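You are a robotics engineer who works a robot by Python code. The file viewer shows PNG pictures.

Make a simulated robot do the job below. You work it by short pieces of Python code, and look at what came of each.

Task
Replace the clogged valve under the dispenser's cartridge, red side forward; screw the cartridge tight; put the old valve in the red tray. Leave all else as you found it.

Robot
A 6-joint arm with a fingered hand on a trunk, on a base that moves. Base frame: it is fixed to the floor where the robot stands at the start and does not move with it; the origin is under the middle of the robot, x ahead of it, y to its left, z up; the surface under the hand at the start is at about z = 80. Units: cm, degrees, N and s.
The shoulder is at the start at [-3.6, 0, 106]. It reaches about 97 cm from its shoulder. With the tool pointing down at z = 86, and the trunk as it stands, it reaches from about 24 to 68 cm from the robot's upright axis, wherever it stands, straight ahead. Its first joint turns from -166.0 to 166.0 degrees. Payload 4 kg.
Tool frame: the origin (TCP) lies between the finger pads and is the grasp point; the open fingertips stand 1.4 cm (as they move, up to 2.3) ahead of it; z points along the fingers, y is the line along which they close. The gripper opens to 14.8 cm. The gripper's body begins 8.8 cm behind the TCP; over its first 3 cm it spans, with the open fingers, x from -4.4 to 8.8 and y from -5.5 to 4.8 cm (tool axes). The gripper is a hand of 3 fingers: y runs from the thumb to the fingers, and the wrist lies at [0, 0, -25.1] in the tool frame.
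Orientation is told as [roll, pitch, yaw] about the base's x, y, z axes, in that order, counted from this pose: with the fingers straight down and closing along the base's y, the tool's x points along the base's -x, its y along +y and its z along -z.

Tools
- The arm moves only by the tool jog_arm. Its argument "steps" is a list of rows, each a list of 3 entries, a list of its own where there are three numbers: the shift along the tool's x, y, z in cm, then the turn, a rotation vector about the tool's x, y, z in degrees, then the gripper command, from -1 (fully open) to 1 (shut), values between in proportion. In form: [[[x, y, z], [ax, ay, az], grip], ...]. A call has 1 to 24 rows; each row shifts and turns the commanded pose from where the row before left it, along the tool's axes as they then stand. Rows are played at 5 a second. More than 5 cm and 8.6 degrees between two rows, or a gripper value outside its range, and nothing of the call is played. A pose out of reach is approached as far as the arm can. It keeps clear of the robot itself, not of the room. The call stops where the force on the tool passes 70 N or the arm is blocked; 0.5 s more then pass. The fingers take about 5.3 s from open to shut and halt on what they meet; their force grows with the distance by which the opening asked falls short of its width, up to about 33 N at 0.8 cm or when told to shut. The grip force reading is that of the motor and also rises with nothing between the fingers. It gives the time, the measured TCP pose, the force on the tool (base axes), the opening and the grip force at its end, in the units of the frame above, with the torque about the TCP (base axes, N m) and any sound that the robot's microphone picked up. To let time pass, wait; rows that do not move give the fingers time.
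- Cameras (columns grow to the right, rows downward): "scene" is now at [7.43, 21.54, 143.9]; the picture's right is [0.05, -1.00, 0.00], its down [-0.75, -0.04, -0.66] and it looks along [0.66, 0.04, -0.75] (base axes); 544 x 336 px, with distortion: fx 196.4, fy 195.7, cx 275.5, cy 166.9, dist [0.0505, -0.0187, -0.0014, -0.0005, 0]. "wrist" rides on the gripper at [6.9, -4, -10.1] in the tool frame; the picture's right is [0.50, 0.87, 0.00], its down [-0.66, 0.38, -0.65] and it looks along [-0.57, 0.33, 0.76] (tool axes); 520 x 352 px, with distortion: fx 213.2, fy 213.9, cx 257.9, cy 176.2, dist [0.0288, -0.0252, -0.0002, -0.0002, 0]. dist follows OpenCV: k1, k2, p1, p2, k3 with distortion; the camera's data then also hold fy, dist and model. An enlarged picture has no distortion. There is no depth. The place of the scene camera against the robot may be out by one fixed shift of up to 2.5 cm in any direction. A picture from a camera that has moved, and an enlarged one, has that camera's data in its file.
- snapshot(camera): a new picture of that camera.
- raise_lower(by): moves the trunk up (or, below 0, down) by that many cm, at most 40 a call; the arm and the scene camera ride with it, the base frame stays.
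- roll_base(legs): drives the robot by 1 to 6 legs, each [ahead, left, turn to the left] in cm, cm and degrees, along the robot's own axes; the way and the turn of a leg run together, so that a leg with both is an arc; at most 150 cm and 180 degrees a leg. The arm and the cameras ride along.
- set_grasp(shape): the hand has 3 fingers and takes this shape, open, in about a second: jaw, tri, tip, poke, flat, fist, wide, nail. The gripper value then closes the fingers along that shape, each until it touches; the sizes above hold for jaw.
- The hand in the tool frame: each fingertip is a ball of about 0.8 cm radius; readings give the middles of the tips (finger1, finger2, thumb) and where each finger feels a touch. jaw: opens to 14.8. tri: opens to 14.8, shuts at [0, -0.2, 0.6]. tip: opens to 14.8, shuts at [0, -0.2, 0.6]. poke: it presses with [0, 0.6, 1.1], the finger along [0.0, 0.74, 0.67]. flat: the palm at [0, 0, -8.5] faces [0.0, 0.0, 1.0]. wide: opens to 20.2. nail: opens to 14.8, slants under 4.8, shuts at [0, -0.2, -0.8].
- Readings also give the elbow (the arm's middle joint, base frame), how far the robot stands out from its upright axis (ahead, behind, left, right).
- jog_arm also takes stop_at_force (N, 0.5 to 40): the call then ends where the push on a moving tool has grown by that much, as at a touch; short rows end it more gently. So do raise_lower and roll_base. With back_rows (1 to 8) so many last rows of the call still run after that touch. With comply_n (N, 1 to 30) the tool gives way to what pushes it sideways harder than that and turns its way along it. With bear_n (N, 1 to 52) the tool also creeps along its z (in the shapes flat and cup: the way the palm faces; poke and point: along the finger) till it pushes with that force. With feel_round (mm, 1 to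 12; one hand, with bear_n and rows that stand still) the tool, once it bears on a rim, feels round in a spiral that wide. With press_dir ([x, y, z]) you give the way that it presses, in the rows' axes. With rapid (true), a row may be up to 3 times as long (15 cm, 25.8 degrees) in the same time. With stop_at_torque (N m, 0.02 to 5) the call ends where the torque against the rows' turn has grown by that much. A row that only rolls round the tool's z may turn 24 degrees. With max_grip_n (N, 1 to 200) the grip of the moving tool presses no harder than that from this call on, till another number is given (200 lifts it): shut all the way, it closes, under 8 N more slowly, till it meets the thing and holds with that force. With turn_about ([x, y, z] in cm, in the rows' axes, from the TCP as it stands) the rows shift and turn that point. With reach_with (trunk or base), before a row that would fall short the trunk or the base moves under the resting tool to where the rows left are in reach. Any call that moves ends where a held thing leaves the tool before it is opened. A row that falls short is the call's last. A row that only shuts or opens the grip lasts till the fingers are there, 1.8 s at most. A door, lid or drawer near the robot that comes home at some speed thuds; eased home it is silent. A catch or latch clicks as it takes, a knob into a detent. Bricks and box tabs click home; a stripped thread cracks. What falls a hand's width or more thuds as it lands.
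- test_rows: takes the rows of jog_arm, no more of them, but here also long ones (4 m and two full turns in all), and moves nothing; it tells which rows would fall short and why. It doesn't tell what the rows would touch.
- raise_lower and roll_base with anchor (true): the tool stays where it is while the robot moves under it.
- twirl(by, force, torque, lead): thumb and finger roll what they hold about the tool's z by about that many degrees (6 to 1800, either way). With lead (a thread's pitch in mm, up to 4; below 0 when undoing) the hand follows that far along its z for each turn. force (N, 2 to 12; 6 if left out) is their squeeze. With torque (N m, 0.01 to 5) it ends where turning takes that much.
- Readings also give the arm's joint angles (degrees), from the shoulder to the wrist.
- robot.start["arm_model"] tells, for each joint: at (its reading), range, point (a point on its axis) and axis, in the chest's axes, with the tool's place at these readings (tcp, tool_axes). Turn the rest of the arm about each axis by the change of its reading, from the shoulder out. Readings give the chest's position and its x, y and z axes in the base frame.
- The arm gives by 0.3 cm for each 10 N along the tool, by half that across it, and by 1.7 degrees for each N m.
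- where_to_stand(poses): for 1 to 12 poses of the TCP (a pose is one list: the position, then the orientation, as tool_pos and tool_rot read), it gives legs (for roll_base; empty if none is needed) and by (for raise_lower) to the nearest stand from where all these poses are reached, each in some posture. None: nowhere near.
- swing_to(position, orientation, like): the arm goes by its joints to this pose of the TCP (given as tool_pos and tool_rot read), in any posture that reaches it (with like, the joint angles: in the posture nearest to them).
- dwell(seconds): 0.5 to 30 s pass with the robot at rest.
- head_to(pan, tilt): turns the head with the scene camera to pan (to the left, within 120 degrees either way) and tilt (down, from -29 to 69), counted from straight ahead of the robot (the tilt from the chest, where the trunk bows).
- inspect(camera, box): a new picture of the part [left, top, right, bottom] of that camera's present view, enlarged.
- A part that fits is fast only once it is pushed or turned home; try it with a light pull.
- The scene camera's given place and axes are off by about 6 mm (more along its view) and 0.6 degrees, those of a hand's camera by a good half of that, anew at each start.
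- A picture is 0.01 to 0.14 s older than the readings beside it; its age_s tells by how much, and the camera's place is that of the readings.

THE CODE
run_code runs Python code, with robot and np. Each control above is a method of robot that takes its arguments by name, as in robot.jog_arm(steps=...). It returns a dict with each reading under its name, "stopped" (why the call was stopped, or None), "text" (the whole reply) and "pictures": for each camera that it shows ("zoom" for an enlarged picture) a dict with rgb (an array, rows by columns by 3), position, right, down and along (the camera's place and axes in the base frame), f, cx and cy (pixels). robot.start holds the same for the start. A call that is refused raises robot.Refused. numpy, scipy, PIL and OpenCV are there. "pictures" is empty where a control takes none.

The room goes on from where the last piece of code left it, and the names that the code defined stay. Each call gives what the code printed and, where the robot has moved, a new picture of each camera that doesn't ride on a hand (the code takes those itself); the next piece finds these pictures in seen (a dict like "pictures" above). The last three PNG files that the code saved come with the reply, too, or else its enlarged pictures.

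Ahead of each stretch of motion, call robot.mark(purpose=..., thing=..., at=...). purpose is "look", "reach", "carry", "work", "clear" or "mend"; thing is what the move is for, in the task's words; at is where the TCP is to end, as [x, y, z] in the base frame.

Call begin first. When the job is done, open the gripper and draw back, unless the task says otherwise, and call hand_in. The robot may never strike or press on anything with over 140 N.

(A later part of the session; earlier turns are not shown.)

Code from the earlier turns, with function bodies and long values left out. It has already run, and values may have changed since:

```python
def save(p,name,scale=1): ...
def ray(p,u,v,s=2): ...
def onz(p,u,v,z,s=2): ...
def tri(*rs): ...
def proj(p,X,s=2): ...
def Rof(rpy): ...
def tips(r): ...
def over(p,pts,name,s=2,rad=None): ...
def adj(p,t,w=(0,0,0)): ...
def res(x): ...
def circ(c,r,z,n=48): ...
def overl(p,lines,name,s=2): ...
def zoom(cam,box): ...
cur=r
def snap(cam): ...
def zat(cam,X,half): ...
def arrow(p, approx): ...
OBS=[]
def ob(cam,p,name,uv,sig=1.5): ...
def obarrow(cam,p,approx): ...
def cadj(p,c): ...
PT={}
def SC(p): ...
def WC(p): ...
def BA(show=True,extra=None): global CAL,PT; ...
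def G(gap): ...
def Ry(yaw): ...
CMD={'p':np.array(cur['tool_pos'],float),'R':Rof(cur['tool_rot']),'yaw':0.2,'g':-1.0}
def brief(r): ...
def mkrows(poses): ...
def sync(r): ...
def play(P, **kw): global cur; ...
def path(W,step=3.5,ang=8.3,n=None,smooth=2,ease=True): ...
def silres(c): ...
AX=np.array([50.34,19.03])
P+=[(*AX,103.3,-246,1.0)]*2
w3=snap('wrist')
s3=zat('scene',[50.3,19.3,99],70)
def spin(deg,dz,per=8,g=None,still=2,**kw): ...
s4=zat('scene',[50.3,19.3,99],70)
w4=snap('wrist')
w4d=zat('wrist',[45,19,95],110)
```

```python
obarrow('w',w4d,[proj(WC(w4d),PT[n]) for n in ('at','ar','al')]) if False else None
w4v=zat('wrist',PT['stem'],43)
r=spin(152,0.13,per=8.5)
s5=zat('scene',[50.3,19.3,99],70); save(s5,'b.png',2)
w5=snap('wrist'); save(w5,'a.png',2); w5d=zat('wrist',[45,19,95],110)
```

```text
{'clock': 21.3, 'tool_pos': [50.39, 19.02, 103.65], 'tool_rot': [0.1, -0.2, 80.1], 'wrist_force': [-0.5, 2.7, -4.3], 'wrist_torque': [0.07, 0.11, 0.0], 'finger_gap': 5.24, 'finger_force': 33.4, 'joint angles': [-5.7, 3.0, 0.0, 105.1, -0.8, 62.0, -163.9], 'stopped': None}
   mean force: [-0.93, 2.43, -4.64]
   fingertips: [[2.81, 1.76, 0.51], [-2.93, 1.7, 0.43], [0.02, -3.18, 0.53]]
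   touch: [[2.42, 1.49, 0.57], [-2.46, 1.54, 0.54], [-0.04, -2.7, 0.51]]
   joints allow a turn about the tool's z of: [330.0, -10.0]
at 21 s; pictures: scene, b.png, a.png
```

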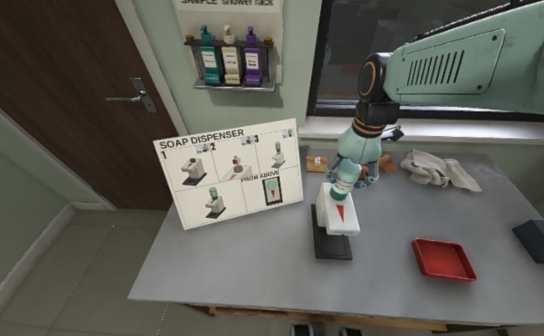

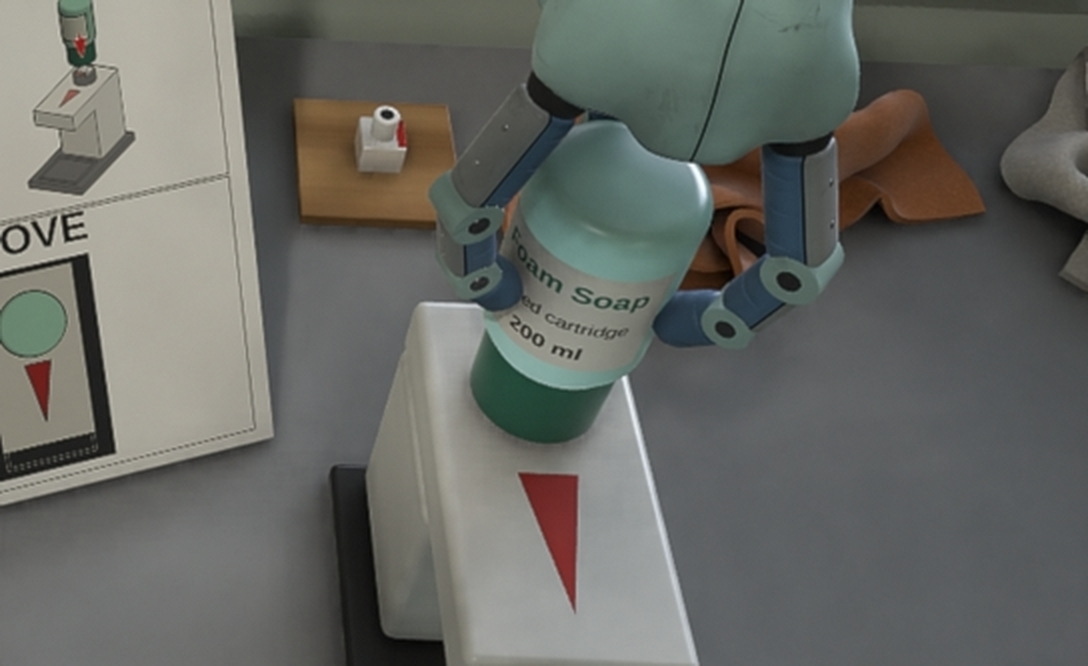

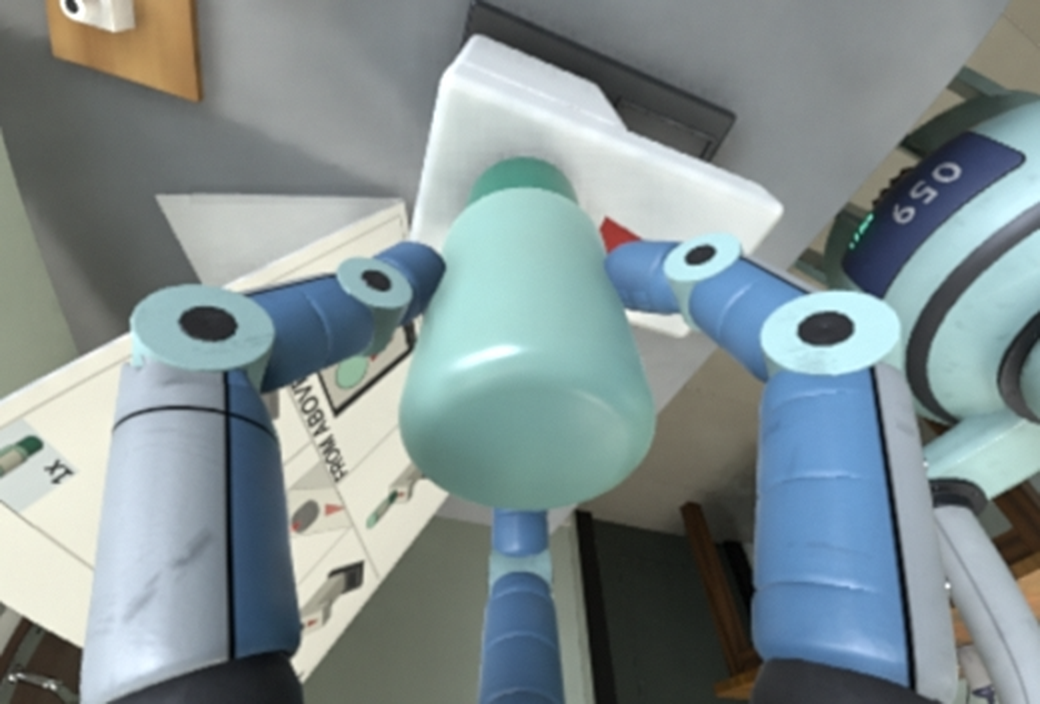

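```python
w5v=zat('wrist',PT['stem'],60)
robot.mark(purpose='work',thing='cartridge',at=[*AX,103.6])
def grip(g,n=1,**kw): return play([(*CMD['p'],CMD['yaw'],g)]*n,**kw)
def rewind(yaw,gap=7.8):
    p=CMD['p'];y=CMD['yaw'];n=int(np.ceil(abs(yaw-y)/22))
    P=[(*p,y,G(gap))]+[(*p,y+(yaw-y)*(i+1)/n,G(gap)) for i in range(n)]+[(*p,yaw,1.0)]*2
    return play(P)
r=rewind(-246)
s6=zat('scene',[50.3,19.3,99],70); save(s6,'b.png',2)
```

```text
{'clock': 28.6, 'tool_pos': [50.23, 19.0, 103.84], 'tool_rot': [0.0, -0.1, 113.9], 'wrist_force': [1.0, 0.1, 0.0], 'wrist_torque': [-0.03, 0.03, -0.07], 'finger_gap': 5.28, 'finger_force': 32.9, 'joint angles': [-5.8, 2.7, 0.0, 105.1, -0.9, 62.1, 162.3], 'stopped': None}
   mean force: [1.4, 0.39, -0.11]
   fingertips: [[2.67, 1.59, 0.54], [-2.97, 1.66, 0.46], [-0.05, -3.25, 0.51]]
   touch: [[2.31, 1.39, 0.5], [-2.56, 1.54, 0.52], [-0.05, -2.91, 0.52]]
   joints allow a turn about the tool's z of: [10.0, -330.0]
at 29 s; pictures: scene, b.png
```

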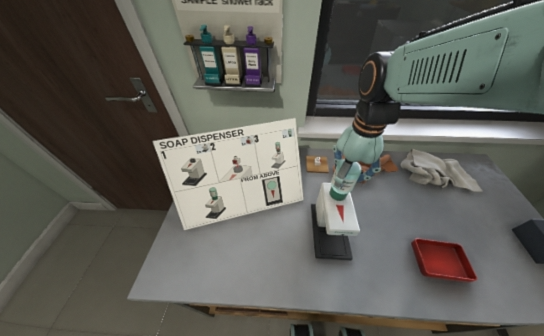

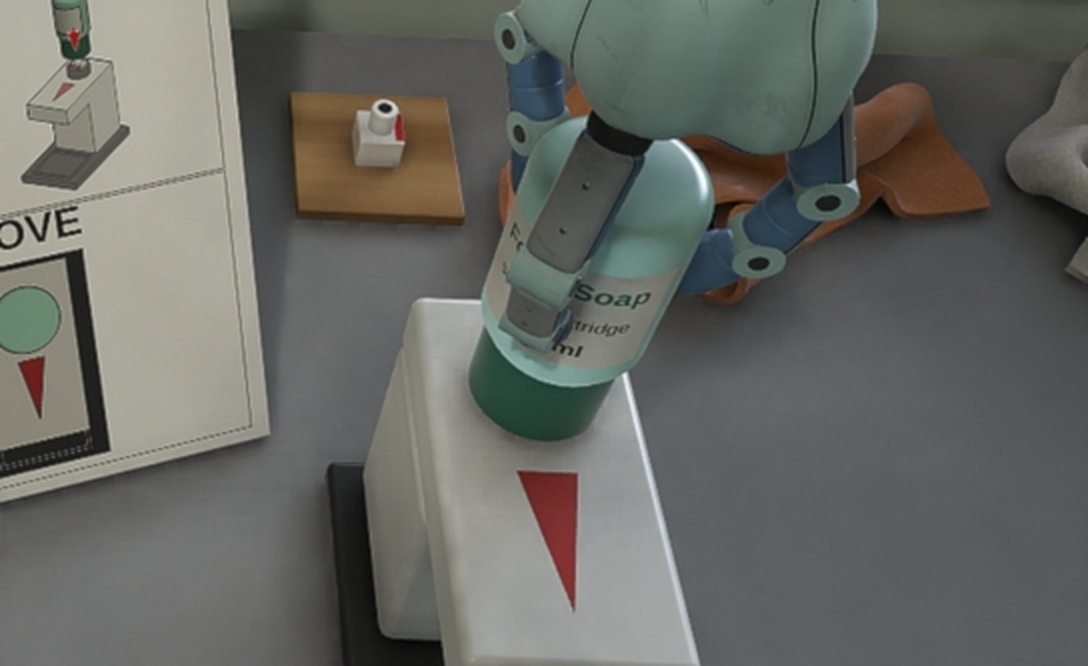

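```python
robot.mark(purpose='work',thing='cartridge',at=[*AX,104.2])
r=spin(170,0.36,per=8.5)
s7=zat('scene',[50.3,19.3,99],70); save(s7,'b.png',2)
```

```text
{'clock': 33.0, 'tool_pos': [50.32, 19.07, 104.04], 'tool_rot': [-0.2, 0.3, -75.7], 'wrist_force': [-3.3, 0.9, -2.4], 'wrist_torque': [0.05, -0.03, -0.04], 'finger_gap': 5.28, 'finger_force': 32.7, 'joint angles': [-5.7, 2.6, 0.0, 104.8, -0.7, 62.7, -8.1], 'stopped': None}
   mean force: [-3.28, 2.22, -2.5]
   fingertips: [[2.67, 1.59, 0.54], [-2.97, 1.66, 0.46], [-0.05, -3.25, 0.51]]
   touch: [[2.38, 1.48, 0.51], [-2.62, 1.55, 0.45], [-0.01, -2.77, 0.44]]
   joints allow a turn about the tool's z of: [180.0, -160.0]
at 33 s; pictures: scene, b.png
```

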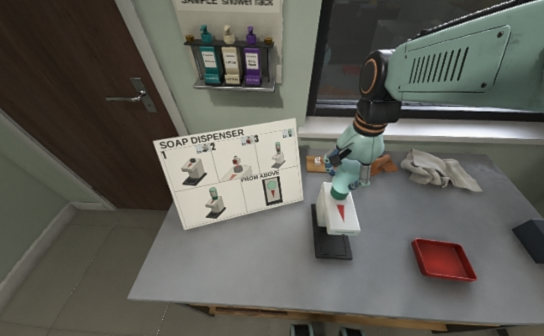

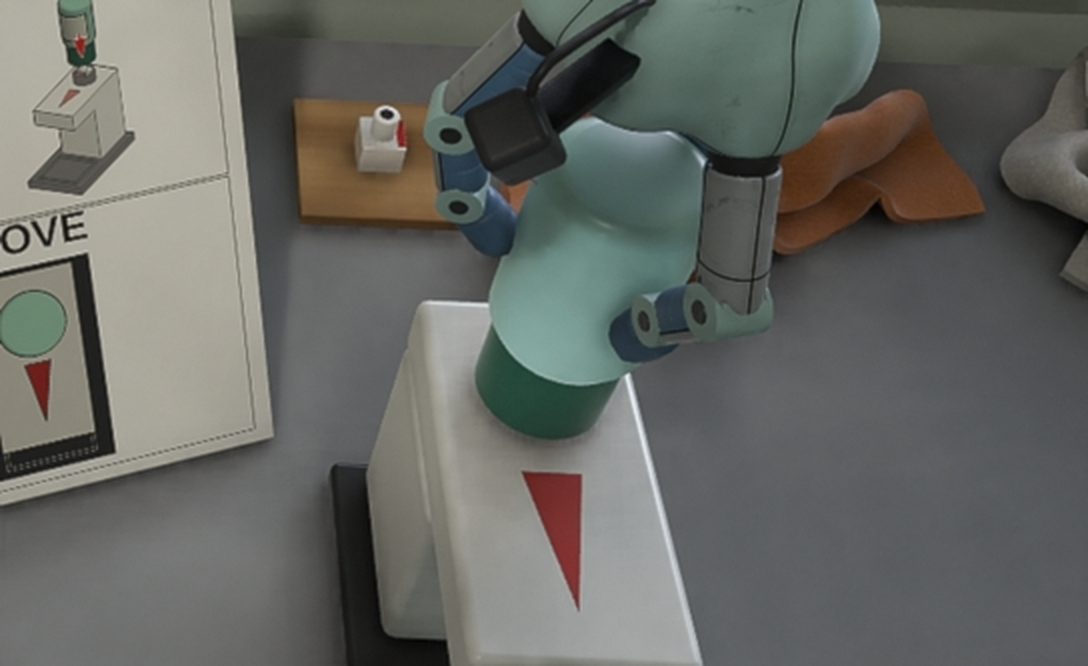

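```python
def gcen(r):
    T=np.array(r['fingertips'])[:,:2];A=2*(T[1:]-T[0]);b=(T[1:]**2).sum(1)-(T[0]**2).sum();return np.r_[np.linalg.solve(A,b),0]
def gworld(r): return np.array(r['tool_pos'])+Rof(r['tool_rot'])@gcen(r)
print(gcen(cur),gworld(cur))
AXC=np.array([50.27,19.11])
def spinc(deg,dz,per=8.4,still=2,ax=None,e=None,**kw):
    ax=AXC if ax is None else ax
    e=gcen(cur) if e is None else e
    n=int(np.ceil(abs(deg)/per));p=CMD['p'];y=CMD['yaw'];P=[]
    off=(p+Ry(y)@e)[:2]-ax
    for i in range(n):
        yy=y+deg*(i+1)/n; q=ax-(Ry(yy)@e)[:2]+off*max(0,1-(i+1)/2)
        P.append((*q,p[2]+dz*(i+1)/n,yy,CMD['g']))
    return play(P+[P[-1]]*still,**kw)
robot.mark(purpose='work',thing='cartridge',at=[*AXC,104.4])
r=spinc(84,0.3);print(gworld(r))
s7=zat('scene',[50.3,19.3,99],70); save(s7,'b.png',2)
```

```text
[-0.17  0.    0.  ] [ 50.36  18.91 104.04]
{'clock': 35.6, 'tool_pos': [50.26, 18.99, 104.09], 'tool_rot': [0.2, -0.1, 8.0], 'wrist_force': [-1.4, -1.8, -9.9], 'wrist_torque': [-0.01, -0.05, -0.01], 'finger_gap': 5.28, 'finger_force': 33.3, 'joint angles': [-5.9, 2.3, 0.0, 105.0, -0.9, 62.7, -91.6], 'stopped': None}
   mean force: [-0.98, -1.0, -9.92]
   fingertips: [[2.67, 1.72, 0.49], [-2.99, 1.78, 0.44], [-0.05, -3.25, 0.51]]
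   touch: [[2.29, 1.33, 0.47], [-2.57, 1.58, 0.53], [-0.01, -2.81, 0.57]]
   joints allow a turn about the tool's z of: [260.0, -80.0]
[ 50.43  19.06 104.09]
at 36 s; pictures: scene, b.png
```

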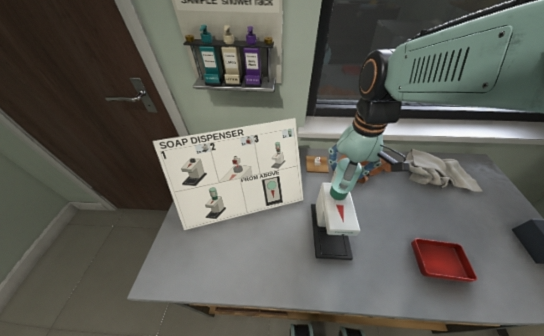

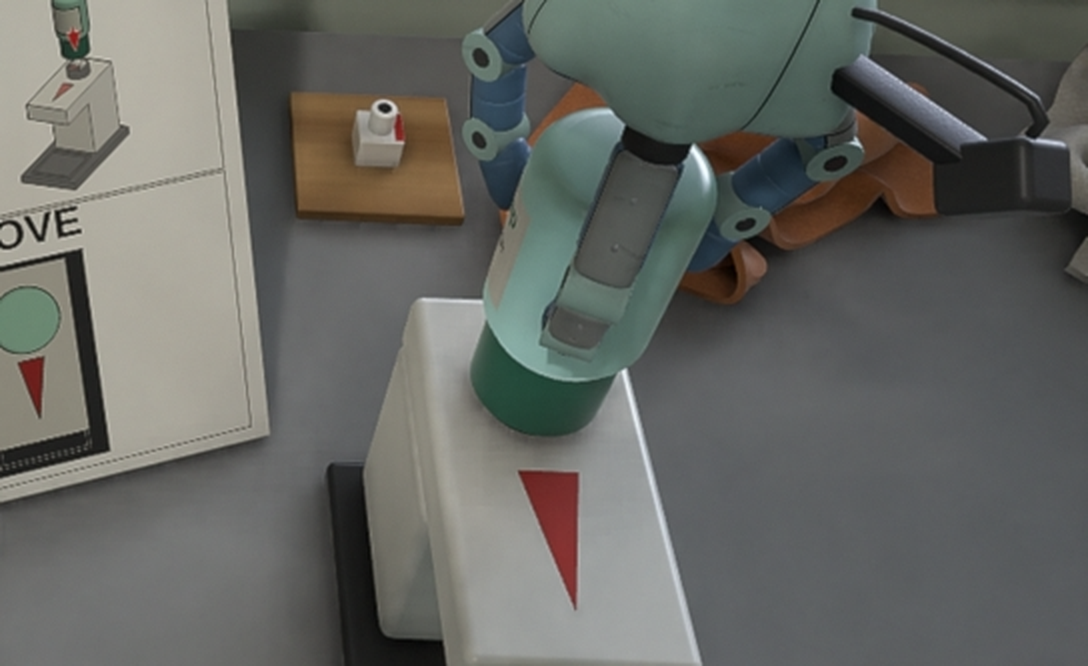

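```python
robot.mark(purpose='work',thing='cartridge',at=[*AXC,104.2])
r=spinc(74,-0.08);print(gworld(r),CMD['p'])
s7=zat('scene',[50.3,19.3,99],70); save(s7,'b.png',2)
```

```text
{'clock': 37.9, 'tool_pos': [50.33, 18.85, 104.18], 'tool_rot': [0.0, -0.2, 82.1], 'wrist_force': [2.7, -0.6, -6.4], 'wrist_torque': [0.0, -0.01, -0.03], 'finger_gap': 5.28, 'finger_force': 32.5, 'joint angles': [-5.7, 2.4, 0.0, 104.8, -0.9, 62.8, -165.9], 'stopped': None}
   mean force: [1.63, 0.04, -6.63]
   fingertips: [[2.68, 1.55, 0.58], [-2.99, 1.78, 0.44], [-0.05, -3.25, 0.51]]
   touch: [[2.41, 1.39, 0.47], [-2.63, 1.66, 0.48], [0.01, -2.79, 0.5]]
   joints allow a turn about the tool's z of: [330.0, 0.0]
[ 50.34  19.07 104.18] [ 50.29  18.93 104.16]
at 38 s; pictures: scene, b.png
```

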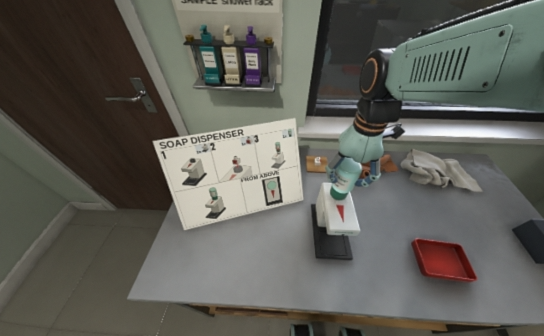

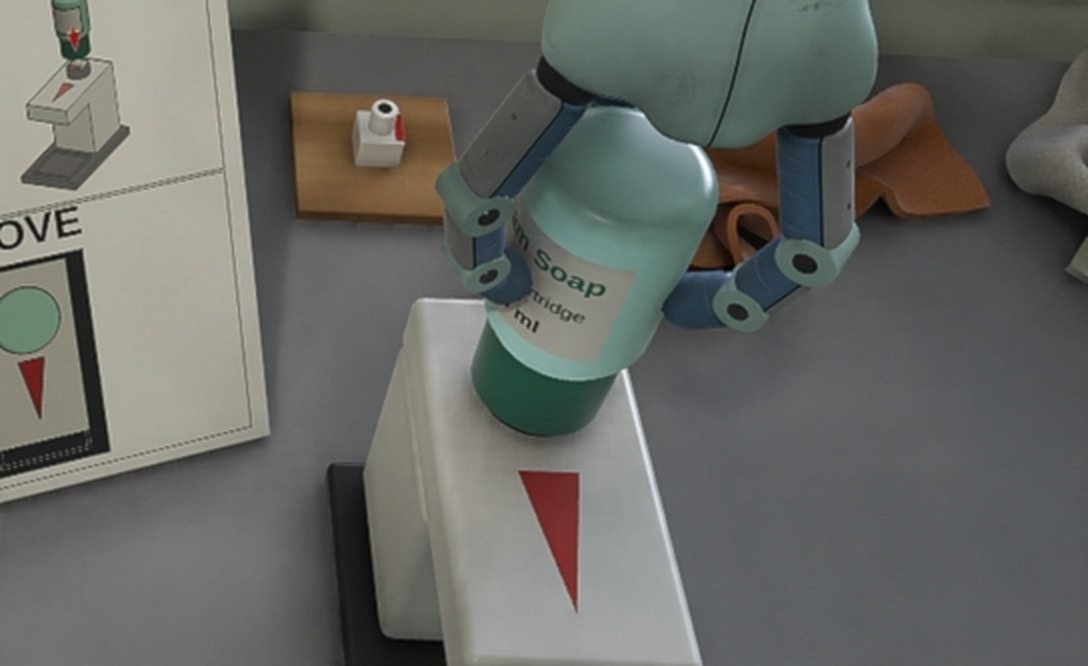

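```python
robot.mark(purpose='work',thing='cartridge',at=[*AXC,104.2])
def rewind(yaw,gap=7.8,to=None):
    p=CMD['p'];y=CMD['yaw'];q=p if to is None else np.array(to,float)
    y1=y+np.sign(yaw-y)*8; n=int(np.ceil(abs(yaw-y1)/22))
    P=[(*p,y,G(gap)),(*q,y1,G(gap))]+[(*q,y1+(yaw-y1)*(i+1)/n,G(gap)) for i in range(n)]+[(*q,yaw,1.0)]*2
    return play(P)
r=rewind(-205,to=(*AXC,103.9));print(gcen(r),gworld(r))
r=spinc(110,0.28);print(gworld(r),CMD['p'])
s7=zat('scene',[50.3,19.3,99],70); save(s7,'b.png',2)
```

```text
{'clock': 45.0, 'tool_pos': [50.39, 19.24, 104.24], 'tool_rot': [0.0, -0.1, 155.1], 'wrist_force': [0.2, 0.4, -0.2], 'wrist_torque': [0.0, 0.0, 0.0], 'finger_gap': 5.33, 'finger_force': 32.7, 'joint angles': [-6.2, 2.5, 0.0, 104.8, -1.2, 62.7, 121.6], 'stopped': None}
   mean force: [0.11, 0.79, -0.14]
   fingertips: [[2.91, 1.78, 0.51], [-2.76, 1.59, 0.55], [0.0, -3.22, 0.47]]
   touch: [[2.58, 1.52, 0.45], [-2.41, 1.39, 0.47], [0.04, -2.75, 0.49]]
   joints allow a turn about the tool's z of: [50.0, -290.0]
[0.13 0.05 0.  ] [ 50.49  19.14 104.24]
{'clock': 48.3, 'tool_pos': [50.25, 18.98, 104.28], 'tool_rot': [0.2, 0.1, -94.8], 'wrist_force': [0.9, -0.4, 0.1], 'wrist_torque': [0.0, -0.03, -0.03], 'finger_gap': 5.33, 'finger_force': 33.0, 'joint angles': [-5.8, 2.0, 0.0, 105.0, -1.0, 62.7, 11.1], 'stopped': None}
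   mean force: [0.18, -0.45, -0.25]
   fingertips: [[3.04, 1.8, 0.5], [-2.79, 1.61, 0.44], [0.0, -3.22, 0.47]]
   touch: [[2.62, 1.52, 0.48], [-2.4, 1.46, 0.52], [0.03, -2.82, 0.56]]
   joints allow a turn about the tool's z of: [160.0, -180.0]
[ 50.37  19.15 104.28] [ 50.21  18.99 104.18]
at 48 s; pictures: scene, b.png
```

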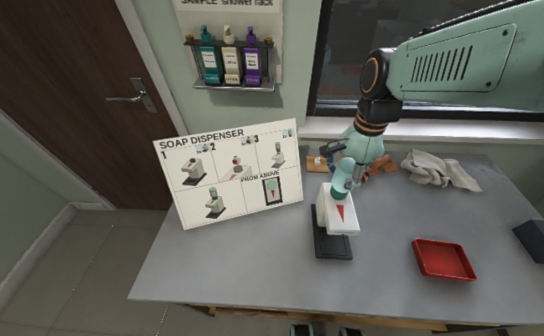

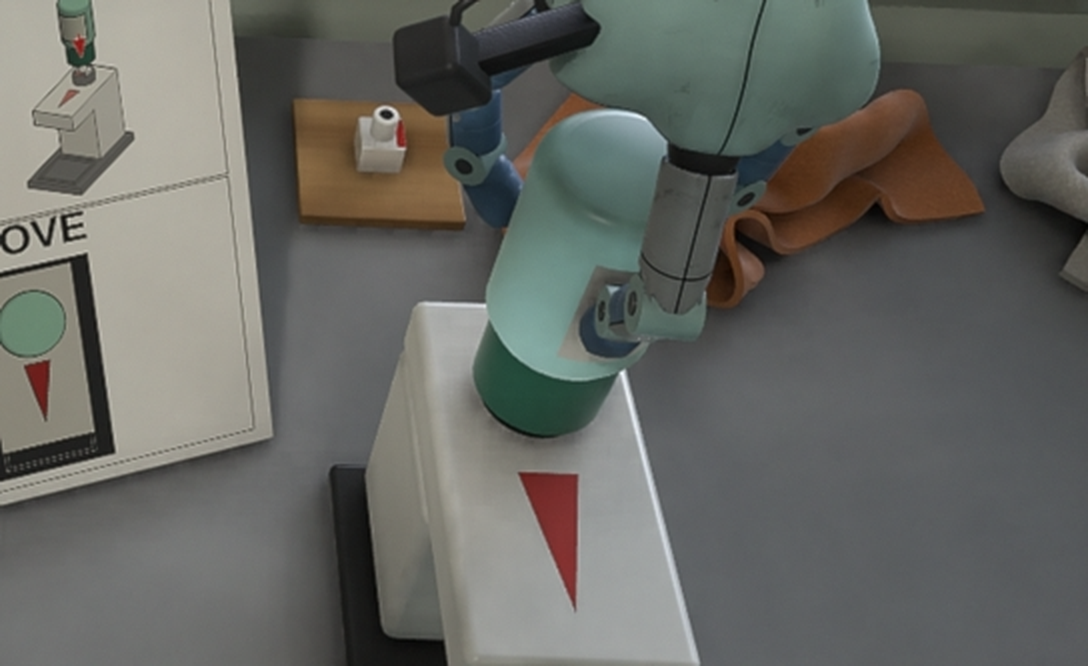

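```python
robot.mark(purpose='work',thing='cartridge',at=[*AXC,109])
p=CMD['p'].copy();y=CMD['yaw'];freepose=(dict(cur),dict(CMD))
P=[(p[0],p[1],p[2]+d,y,1.0) for d in (0.1,0.2,0.3,0.4,0.5,0.65,0.85,1.2,1.7,2.2,2.7,3.2,3.7,4.2,4.7)]
r=play(P,stop_at_force=5)
s7=zat('scene',[50.3,19.3,99],70); save(s7,'b.png',2)
```

```text
{'clock': 52.5, 'tool_pos': [50.24, 19.0, 109.07], 'tool_rot': [0.1, 0.2, -94.9], 'wrist_force': [-0.1, -0.4, -2.5], 'wrist_torque': [0.0, -0.04, 0.02], 'finger_gap': 5.33, 'finger_force': 33.4, 'joint angles': [-6.0, 0.0, 0.0, 99.6, -0.9, 70.2, 11.3], 'stopped': None}
   fingertips: [[2.94, 1.74, 0.51], [-2.71, 1.69, 0.54], [0.0, -3.22, 0.47]]
   touch: [[2.62, 1.55, 0.53], [-2.28, 1.55, 0.53], [-0.04, -2.81, 0.53]]
   joints allow a turn about the tool's z of: [160.0, -180.0]
at 52 s; pictures: scene, b.png
```

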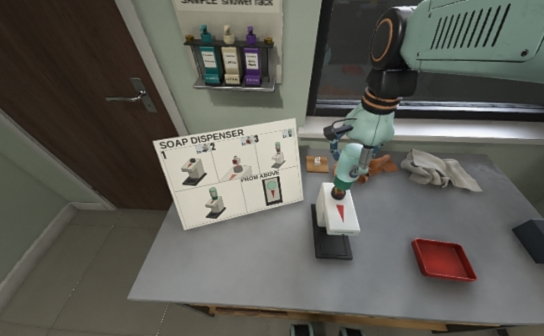

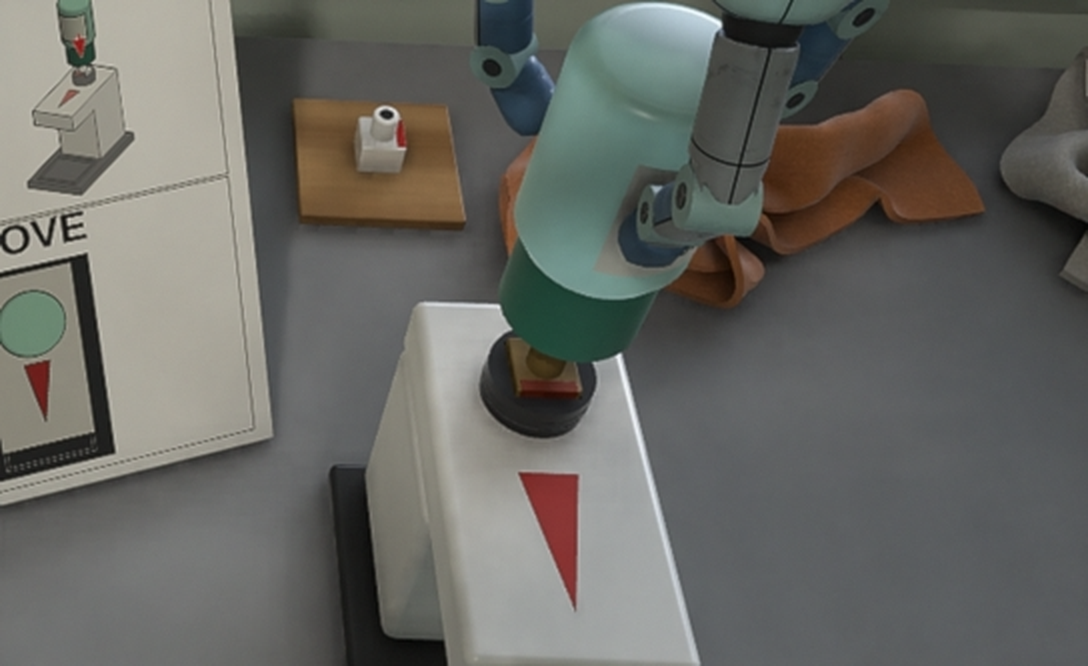

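```python
s_lift=zat('scene',[50.3,19.1,99],45); w_lift=snap('wrist')
SET=np.array([54,0.0])
robot.mark(purpose='carry',thing='cartridge',at=[*SET,88.6])
y=CMD['yaw']
r=play(path([(50.6,17,111,y,1),(54,0,110,y,1),(*SET,90.0,y,1)],step=3.5))
s8=zat('scene',[54,0,85],60)
z0=cur['tool_pos'][2]-8.4;g=gworld(cur)
overl(SC(s8),[circ(g,2.45,z0),circ(g,2.45,80.2)],'a.png')
```

```text
{'clock': 55.3, 'tool_pos': [54.14, -0.17, 90.25], 'tool_rot': [0.1, 0.2, -94.9], 'wrist_force': [-1.0, -0.1, -2.2], 'wrist_torque': [-0.04, 0.0, -0.01], 'finger_gap': 5.33, 'finger_force': 32.6, 'joint angles': [18.3, 21.1, 0.0, 102.7, 4.6, 46.6, -16.1], 'stopped': None}
   fingertips: [[2.94, 1.74, 0.51], [-2.81, 1.71, 0.53], [0.0, -3.22, 0.47]]
   touch: [[2.53, 1.4, 0.59], [-2.27, 1.57, 0.47], [0.04, -2.79, 0.53]]
   joints allow a turn about the tool's z of: [180.0, -150.0]
at 55 s; pictures: scene, a.png
```

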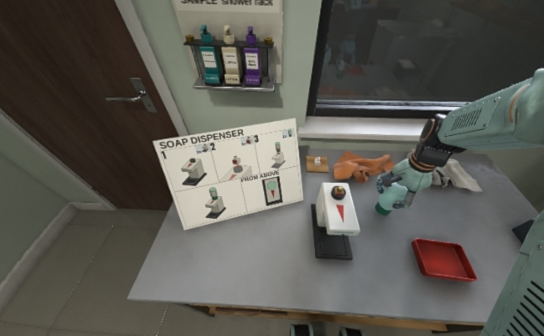

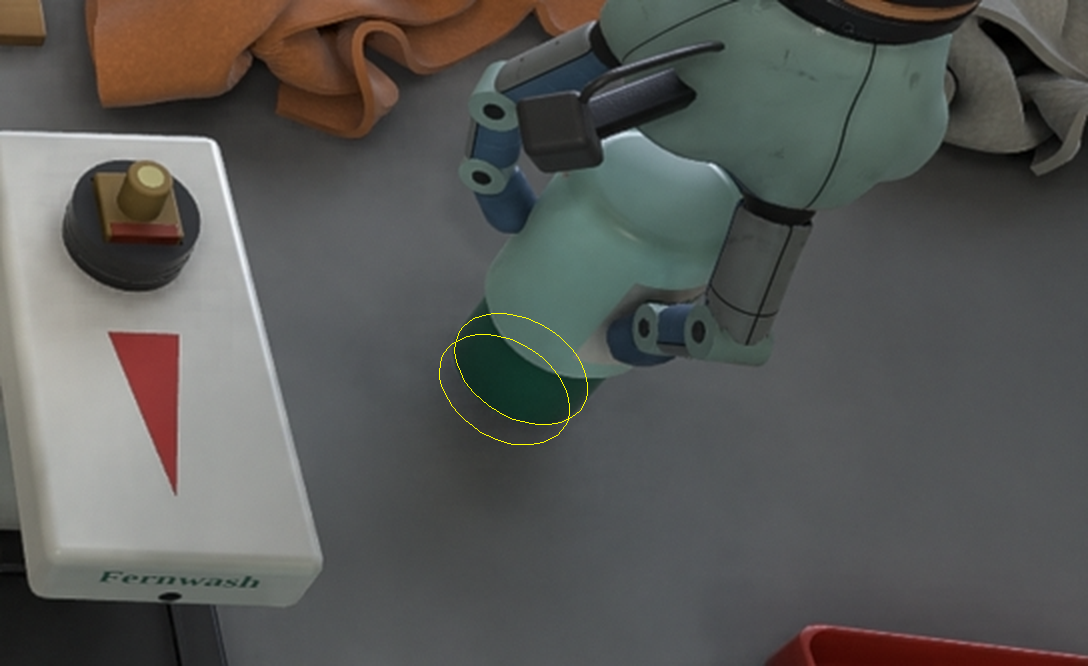

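```python
def down(d,step=0.2,force=3,g=None,**kw):
    p=CMD['p'].copy();y=CMD['yaw'];n=int(round(d/step));g=CMD['g'] if g is None else g
    r=play([(p[0],p[1],p[2]-step*(i+1),y,g) for i in range(n)],stop_at_force=force,**kw)
    sync(r);return r
r=down(2.6,0.2,3)
s_old=zat('scene',[50.3,19.1,97],45); save(s_old,'a.png',2)
```

```text
{'clock': 58.1, 'tool_pos': [54.15, 0.02, 88.4], 'tool_rot': [0.1, 0.2, -94.9], 'wrist_force': [-0.2, 0.7, -1.4], 'wrist_torque': [-0.02, -0.01, -0.01], 'finger_gap': 5.33, 'finger_force': 33.0, 'joint angles': [18.1, 22.7, 0.0, 103.5, 4.7, 44.3, -16.2], 'stopped': "stopped in row 12: the force on the tool changed by as much as was asked; the commanded pose now lies on the row's line, as far along as the tool got"}
   fingertips: [[2.95, 1.85, 0.48], [-2.77, 1.63, 0.55], [0.0, -3.22, 0.47]]
   touch: [[2.63, 1.44, 0.56], [-2.35, 1.46, 0.49], [-0.01, -2.82, 0.48]]
   joints allow a turn about the tool's z of: [180.0, -150.0]
   stopped in row 12: the force on the tool changed by as much as was asked; the commanded pose now lies on the row's line, as far along as the tool got
at 58 s; pictures: scene, a.png
```

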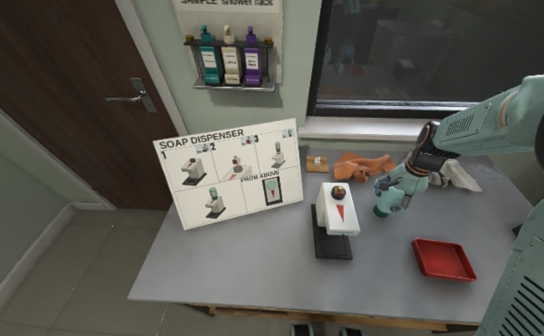

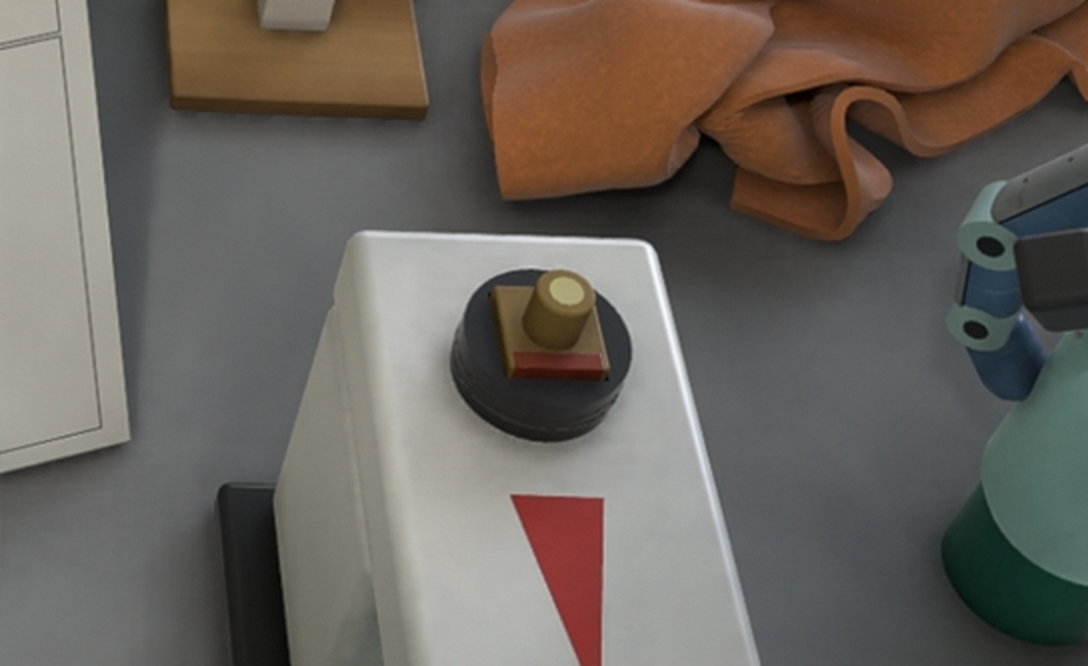

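```python
setpose=dict(cur);SETC=gworld(cur);print(SETC)
q=SC(s_old);o,d=ray(q,566,290);t=((AX-o[:2])@d[:2])/(d[:2]@d[:2]);print('stem top',o+t*d)
print([onz(q,*uv,97.3) for uv in [(495,286),(512,364),(608,367)]])
print(proj(q,PT['al']),proj(q,PT['ar']))
robot.mark(purpose='clear',thing='cartridge',at=[54.1,0,96])
p=CMD['p'].copy();y=CMD['yaw']
CMD['g']=G(8.2)
P=path([(p[0],p[1],95.5,y,G(8.2)),(53.6,2,103,y,G(6.5)),(50.6,17,103.5,-90,G(4.2)),(*AX,102,-90,G(4))],step=3.2)
P=[(*p,y,G(8.2))]+P
print(np.array(P))
robot.mark(purpose='reach',thing='clogged valve',at=[*AX,102])
r=play(P)
w6=snap('wrist');save(w6,'a.png',2);w6d=zat('wrist',[47.5,19,96],110);w6z=zat('wrist',[*AX,97.5],50);save(w6d,'b.png',2);save(w6z,'c.png',2)
```

```text
[54.25  0.17 88.4 ]
stem top [50.33 19.   98.66]
[array([51.35, 20.22, 97.3 ]), array([49.09, 20.13, 97.3 ]), array([49.14, 17.87, 97.3 ])]
[508.78 496.63] [601.67 500.26]
[[ 54.15   0.02  88.4  -94.9   -0.11]
 [ 54.15   0.02  89.96 -94.9   -0.11]
 [ 54.14   0.06  93.09 -94.9   -0.1 ]
 [ 54.06   0.35  96.19 -94.9   -0.07]
 [ 53.88   1.01  99.24 -94.9    0.01]
 [ 53.48   2.72 101.7  -94.55   0.1 ]
 [ 52.89   5.57 102.79 -93.71   0.19]
 [ 52.28   8.6  103.22 -92.75   0.26]
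 [ 51.67  11.66 103.31 -91.75   0.32]
 [ 51.07  14.72 103.29 -90.8    0.38]
 [ 50.51  17.76 102.87 -90.03   0.44]
 [ 50.34  19.03 102.   -90.     0.46]]
{'clock': 60.8, 'tool_pos': [50.31, 19.16, 101.87], 'tool_rot': [0.0, -0.2, -90.0], 'wrist_force': [-0.6, -0.4, -1.0], 'wrist_torque': [0.01, -0.01, 0.01], 'finger_gap': 4.04, 'finger_force': 0.1, 'joint angles': [-6.2, 3.7, 0.0, 107.0, -1.5, 59.3, 7.1], 'stopped': None}
   fingertips: [[2.39, 1.43, 0.59], [-2.37, 1.42, 0.63], [0.01, -2.78, 0.67]]
   joints allow a turn about the tool's z of: [160.0, -180.0]
at 61 s; pictures: scene, a.png, b.png, c.png
```

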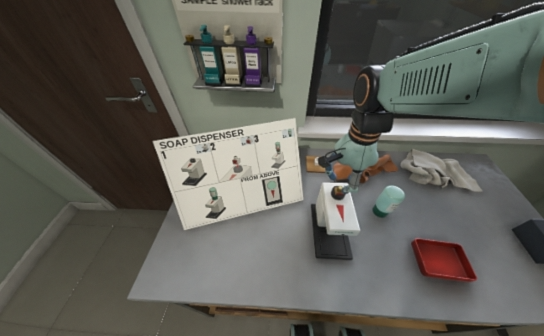

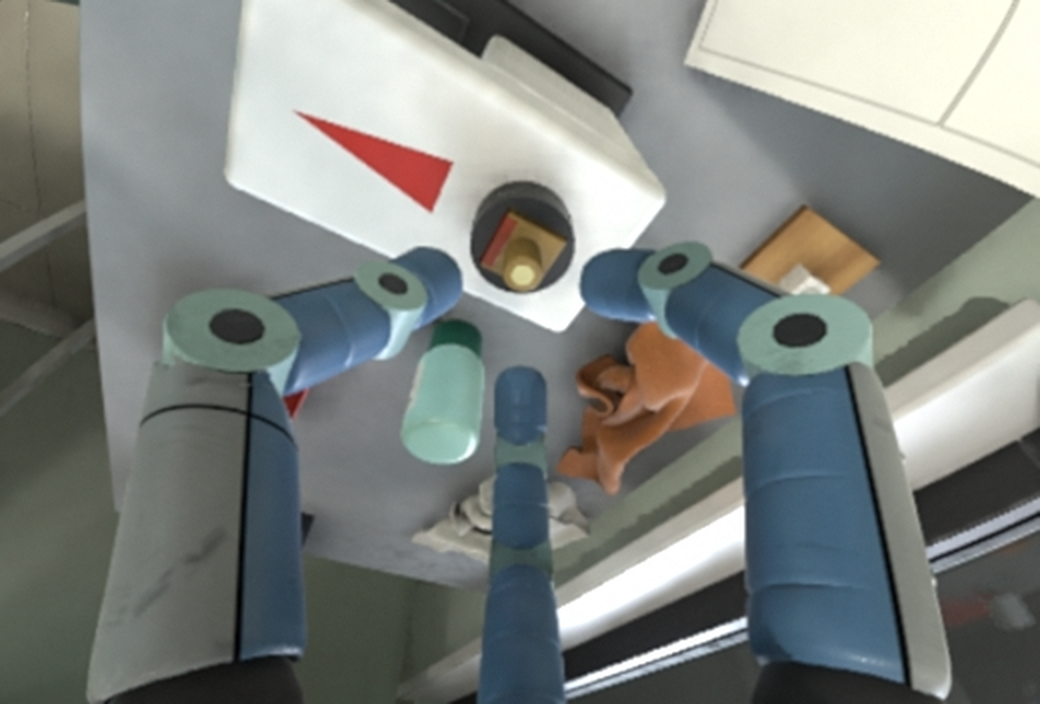

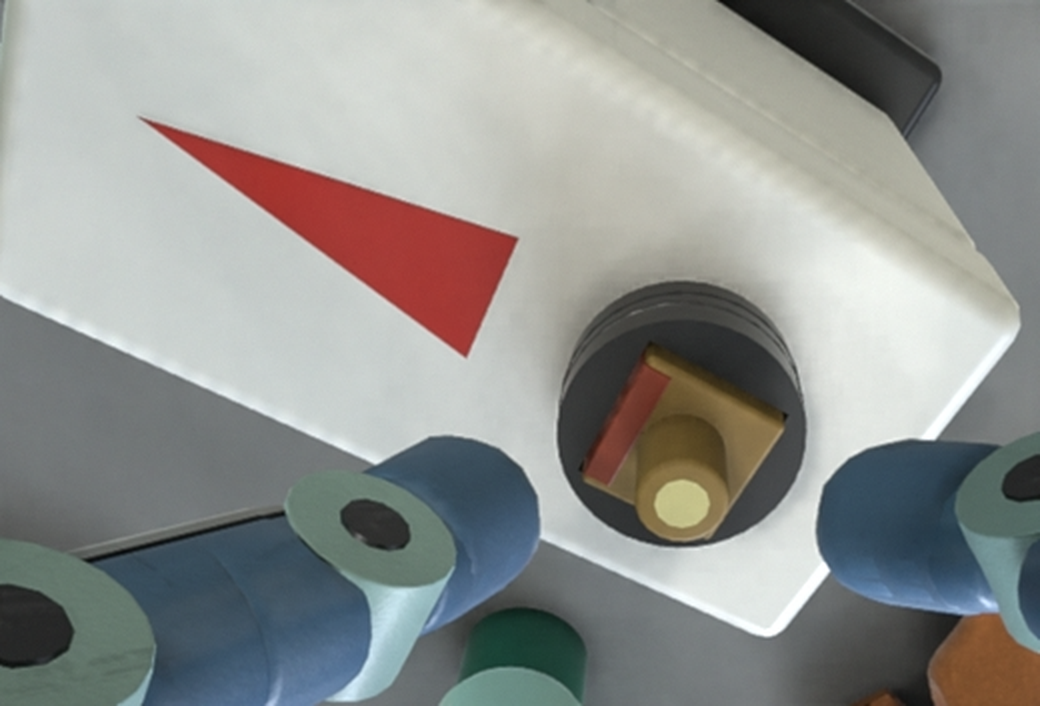

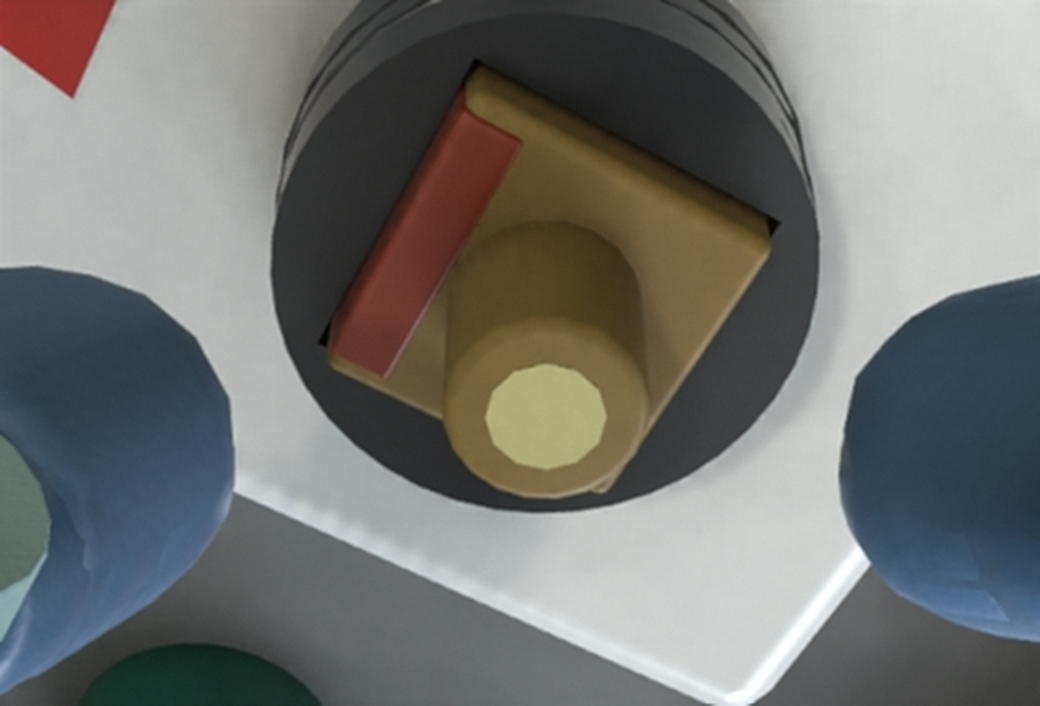

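```python
print(obarrow('w',w6d,[(137,116),(467,357),(518,238)]))
print(obarrow('w',w4,[(342,21),(445,169),(481,128)]))
for o in range(-6,-3): OBS[o]=OBS[o][:4]+(3,)
ob('s',s_old,'al',(510.5,494),3);ob('s',s_old,'ar',(604,498),3)
ob('w',w6z,'ostem',(546.5,416),6);ob('s',s_old,'ostem',(566,290.5),3)
ob('w',w6z,'k-+',(474,58),6);ob('s',s_old,'k-+',(505,377),4)
ob('w',w6z,'k++',(782,223),6);ob('s',s_old,'k++',(488,293),4)
ob('w',w6z,'k--',(317,343),6);ob('s',s_old,'k--',(609,381),4)
ob('w',w6,'bn+',(807,207),2);ob('w',w6,'bf+',(880,262),2);ob('w',w6,'sh_br',(685,63),2)
ob('w',w4,'stem',(720,357),2);ob('w',w4,'sh_br',(675,120),2);ob('w',w5,'bn+',(198,101),2);ob('w',w5,'stem',(72,6),2);ob('w',w3,'sh_br',(364,113),2)
s=BA()
ch=zat('scene',[50.3,19.1,99],45); save(ch,'a.png',2)
```

```text
[[137.09 115.79]
 [465.88 357.84]
 [518.32 237.28]]
[[340.15  20.01]
 [443.1  168.78]
 [480.77 128.31]]
cal [ 1.12  0.16  0.21 -0.13  0.03 -0.01 -0.1   0.    0.48 -0.17 -0.21  0.03] cost 12.7 166
sd [0.2  0.19 0.19 0.15 0.16 0.14 0.06 0.14 0.18 0.09 0.11 0.11]
al [46.79 20.06 95.21] [0.04 0.03 0.22]
ar [46.81 17.88 95.22] [0.04 0.03 0.22]
at [41.34 18.88 95.22] [0.03 0.03 0.22]
base+ [36.84 24.2  81.03] [0.08 0.09 0.35]
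bf+ [79.79 25.13 81.07] [0.23 0.09 0.34]
bf- [79.73 16.24 81.09] [0.24 0.09 0.34]
bn+ [71.15 25.18 80.77] [0.17 0.09 0.31]
bn- [70.93 16.23 81.1 ] [0.22 0.09 0.33]
cl [83.77  6.8  81.39] [0.51 0.16 0.51]
k++ [51.62 20.23 96.67] [0.16 0.13 0.4 ]
k-+ [49.07 20.24 96.81] [0.08 0.1  0.32]
k-- [49.12 17.75 96.79] [0.08 0.12 0.31]
ostem [50.33 19.03 98.67] [0.11 0.11 0.3 ]
sh_br [57.02 27.15 80.6 ] [0.09 0.06 0.3 ]
sh_tr [ 71.41  32.09 106.54] [0.61 0.21 0.43]
stem [75.4  20.64 84.58] [0.19 0.08 0.31]
vb+ [74.2  21.83 81.22] [0.23 0.1  0.34]
vb- [74.02 19.49 81.42] [0.23 0.1  0.34]
vt+ [74.26 21.89 83.08] [0.23 0.1  0.33]
vt- [74.23 19.47 83.12] [0.23 0.1  0.33]
at 61 s; pictures: a.png
```

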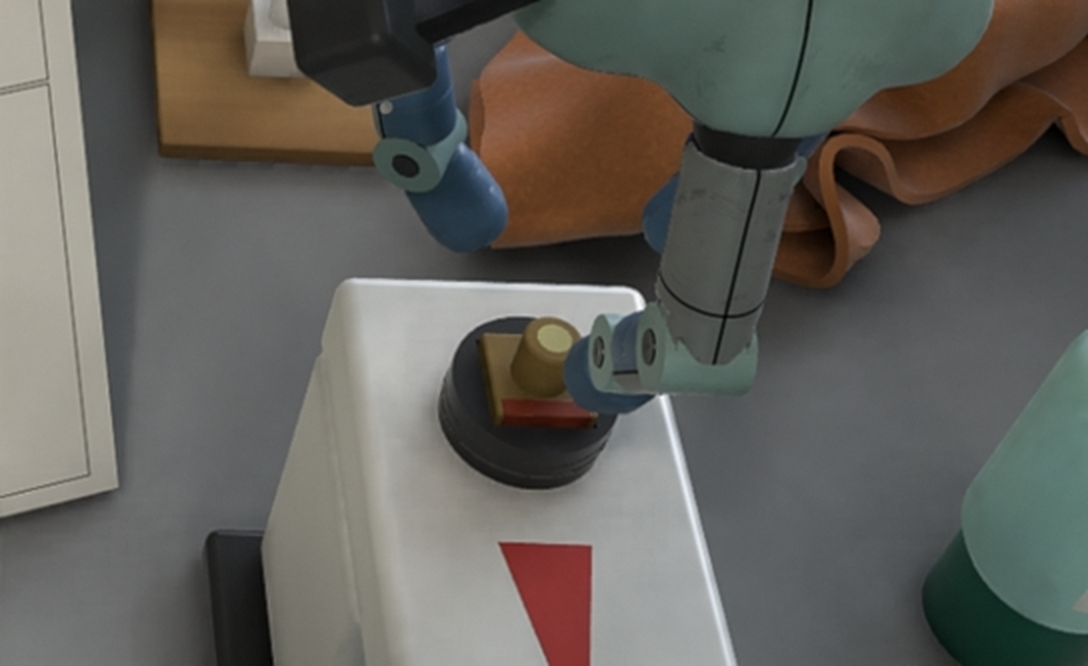

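```python
robot.mark(purpose='reach',thing='clogged valve',at=[50.33,19.03,98.5])
def bias(): return np.array(cur['tool_pos'])-CMD['p']
print(bias())
T=np.array([50.33,19.0,98.5])-bias()*0.5
r=play([(*(CMD['p']+(T-CMD['p'])*f),-90,G(g)) for f,g in ((.3,3.3),(.6,2.7),(.85,2.6),(1,2.6))],stop_at_force=4)
w7z=zat('wrist',[*AX,97.5],60);save(w7z,'b.png',2)
ch=zat('scene',[50.3,19.1,99],45); save(ch,'a.png',2)
print(tri(ray(WC(w6z),546.5,416),ray(SC(s_old),566,290.5)),proj(WC(w7z),PT['ostem']))
```

```text
[-0.03  0.13 -0.13]
{'clock': 62.7, 'tool_pos': [50.17, 18.81, 98.53], 'tool_rot': [0.0, -0.1, -90.1], 'wrist_force': [-0.1, -0.4, -0.1], 'wrist_torque': [-0.01, -0.03, -0.01], 'finger_gap': 2.54, 'finger_force': 0.0, 'joint angles': [-5.7, 6.1, 0.0, 110.1, -1.3, 53.8, 6.7], 'stopped': None}
   fingertips: [[1.81, 1.06, 0.6], [-1.89, 0.98, 0.55], [0.0, -2.11, 0.55]]
   joints allow a turn about the tool's z of: [160.0, -180.0]
(array([50.33, 19.03, 98.68]), [0.0, 0.0]) [541.74 440.45]
at 63 s; pictures: scene, b.png, a.png
```

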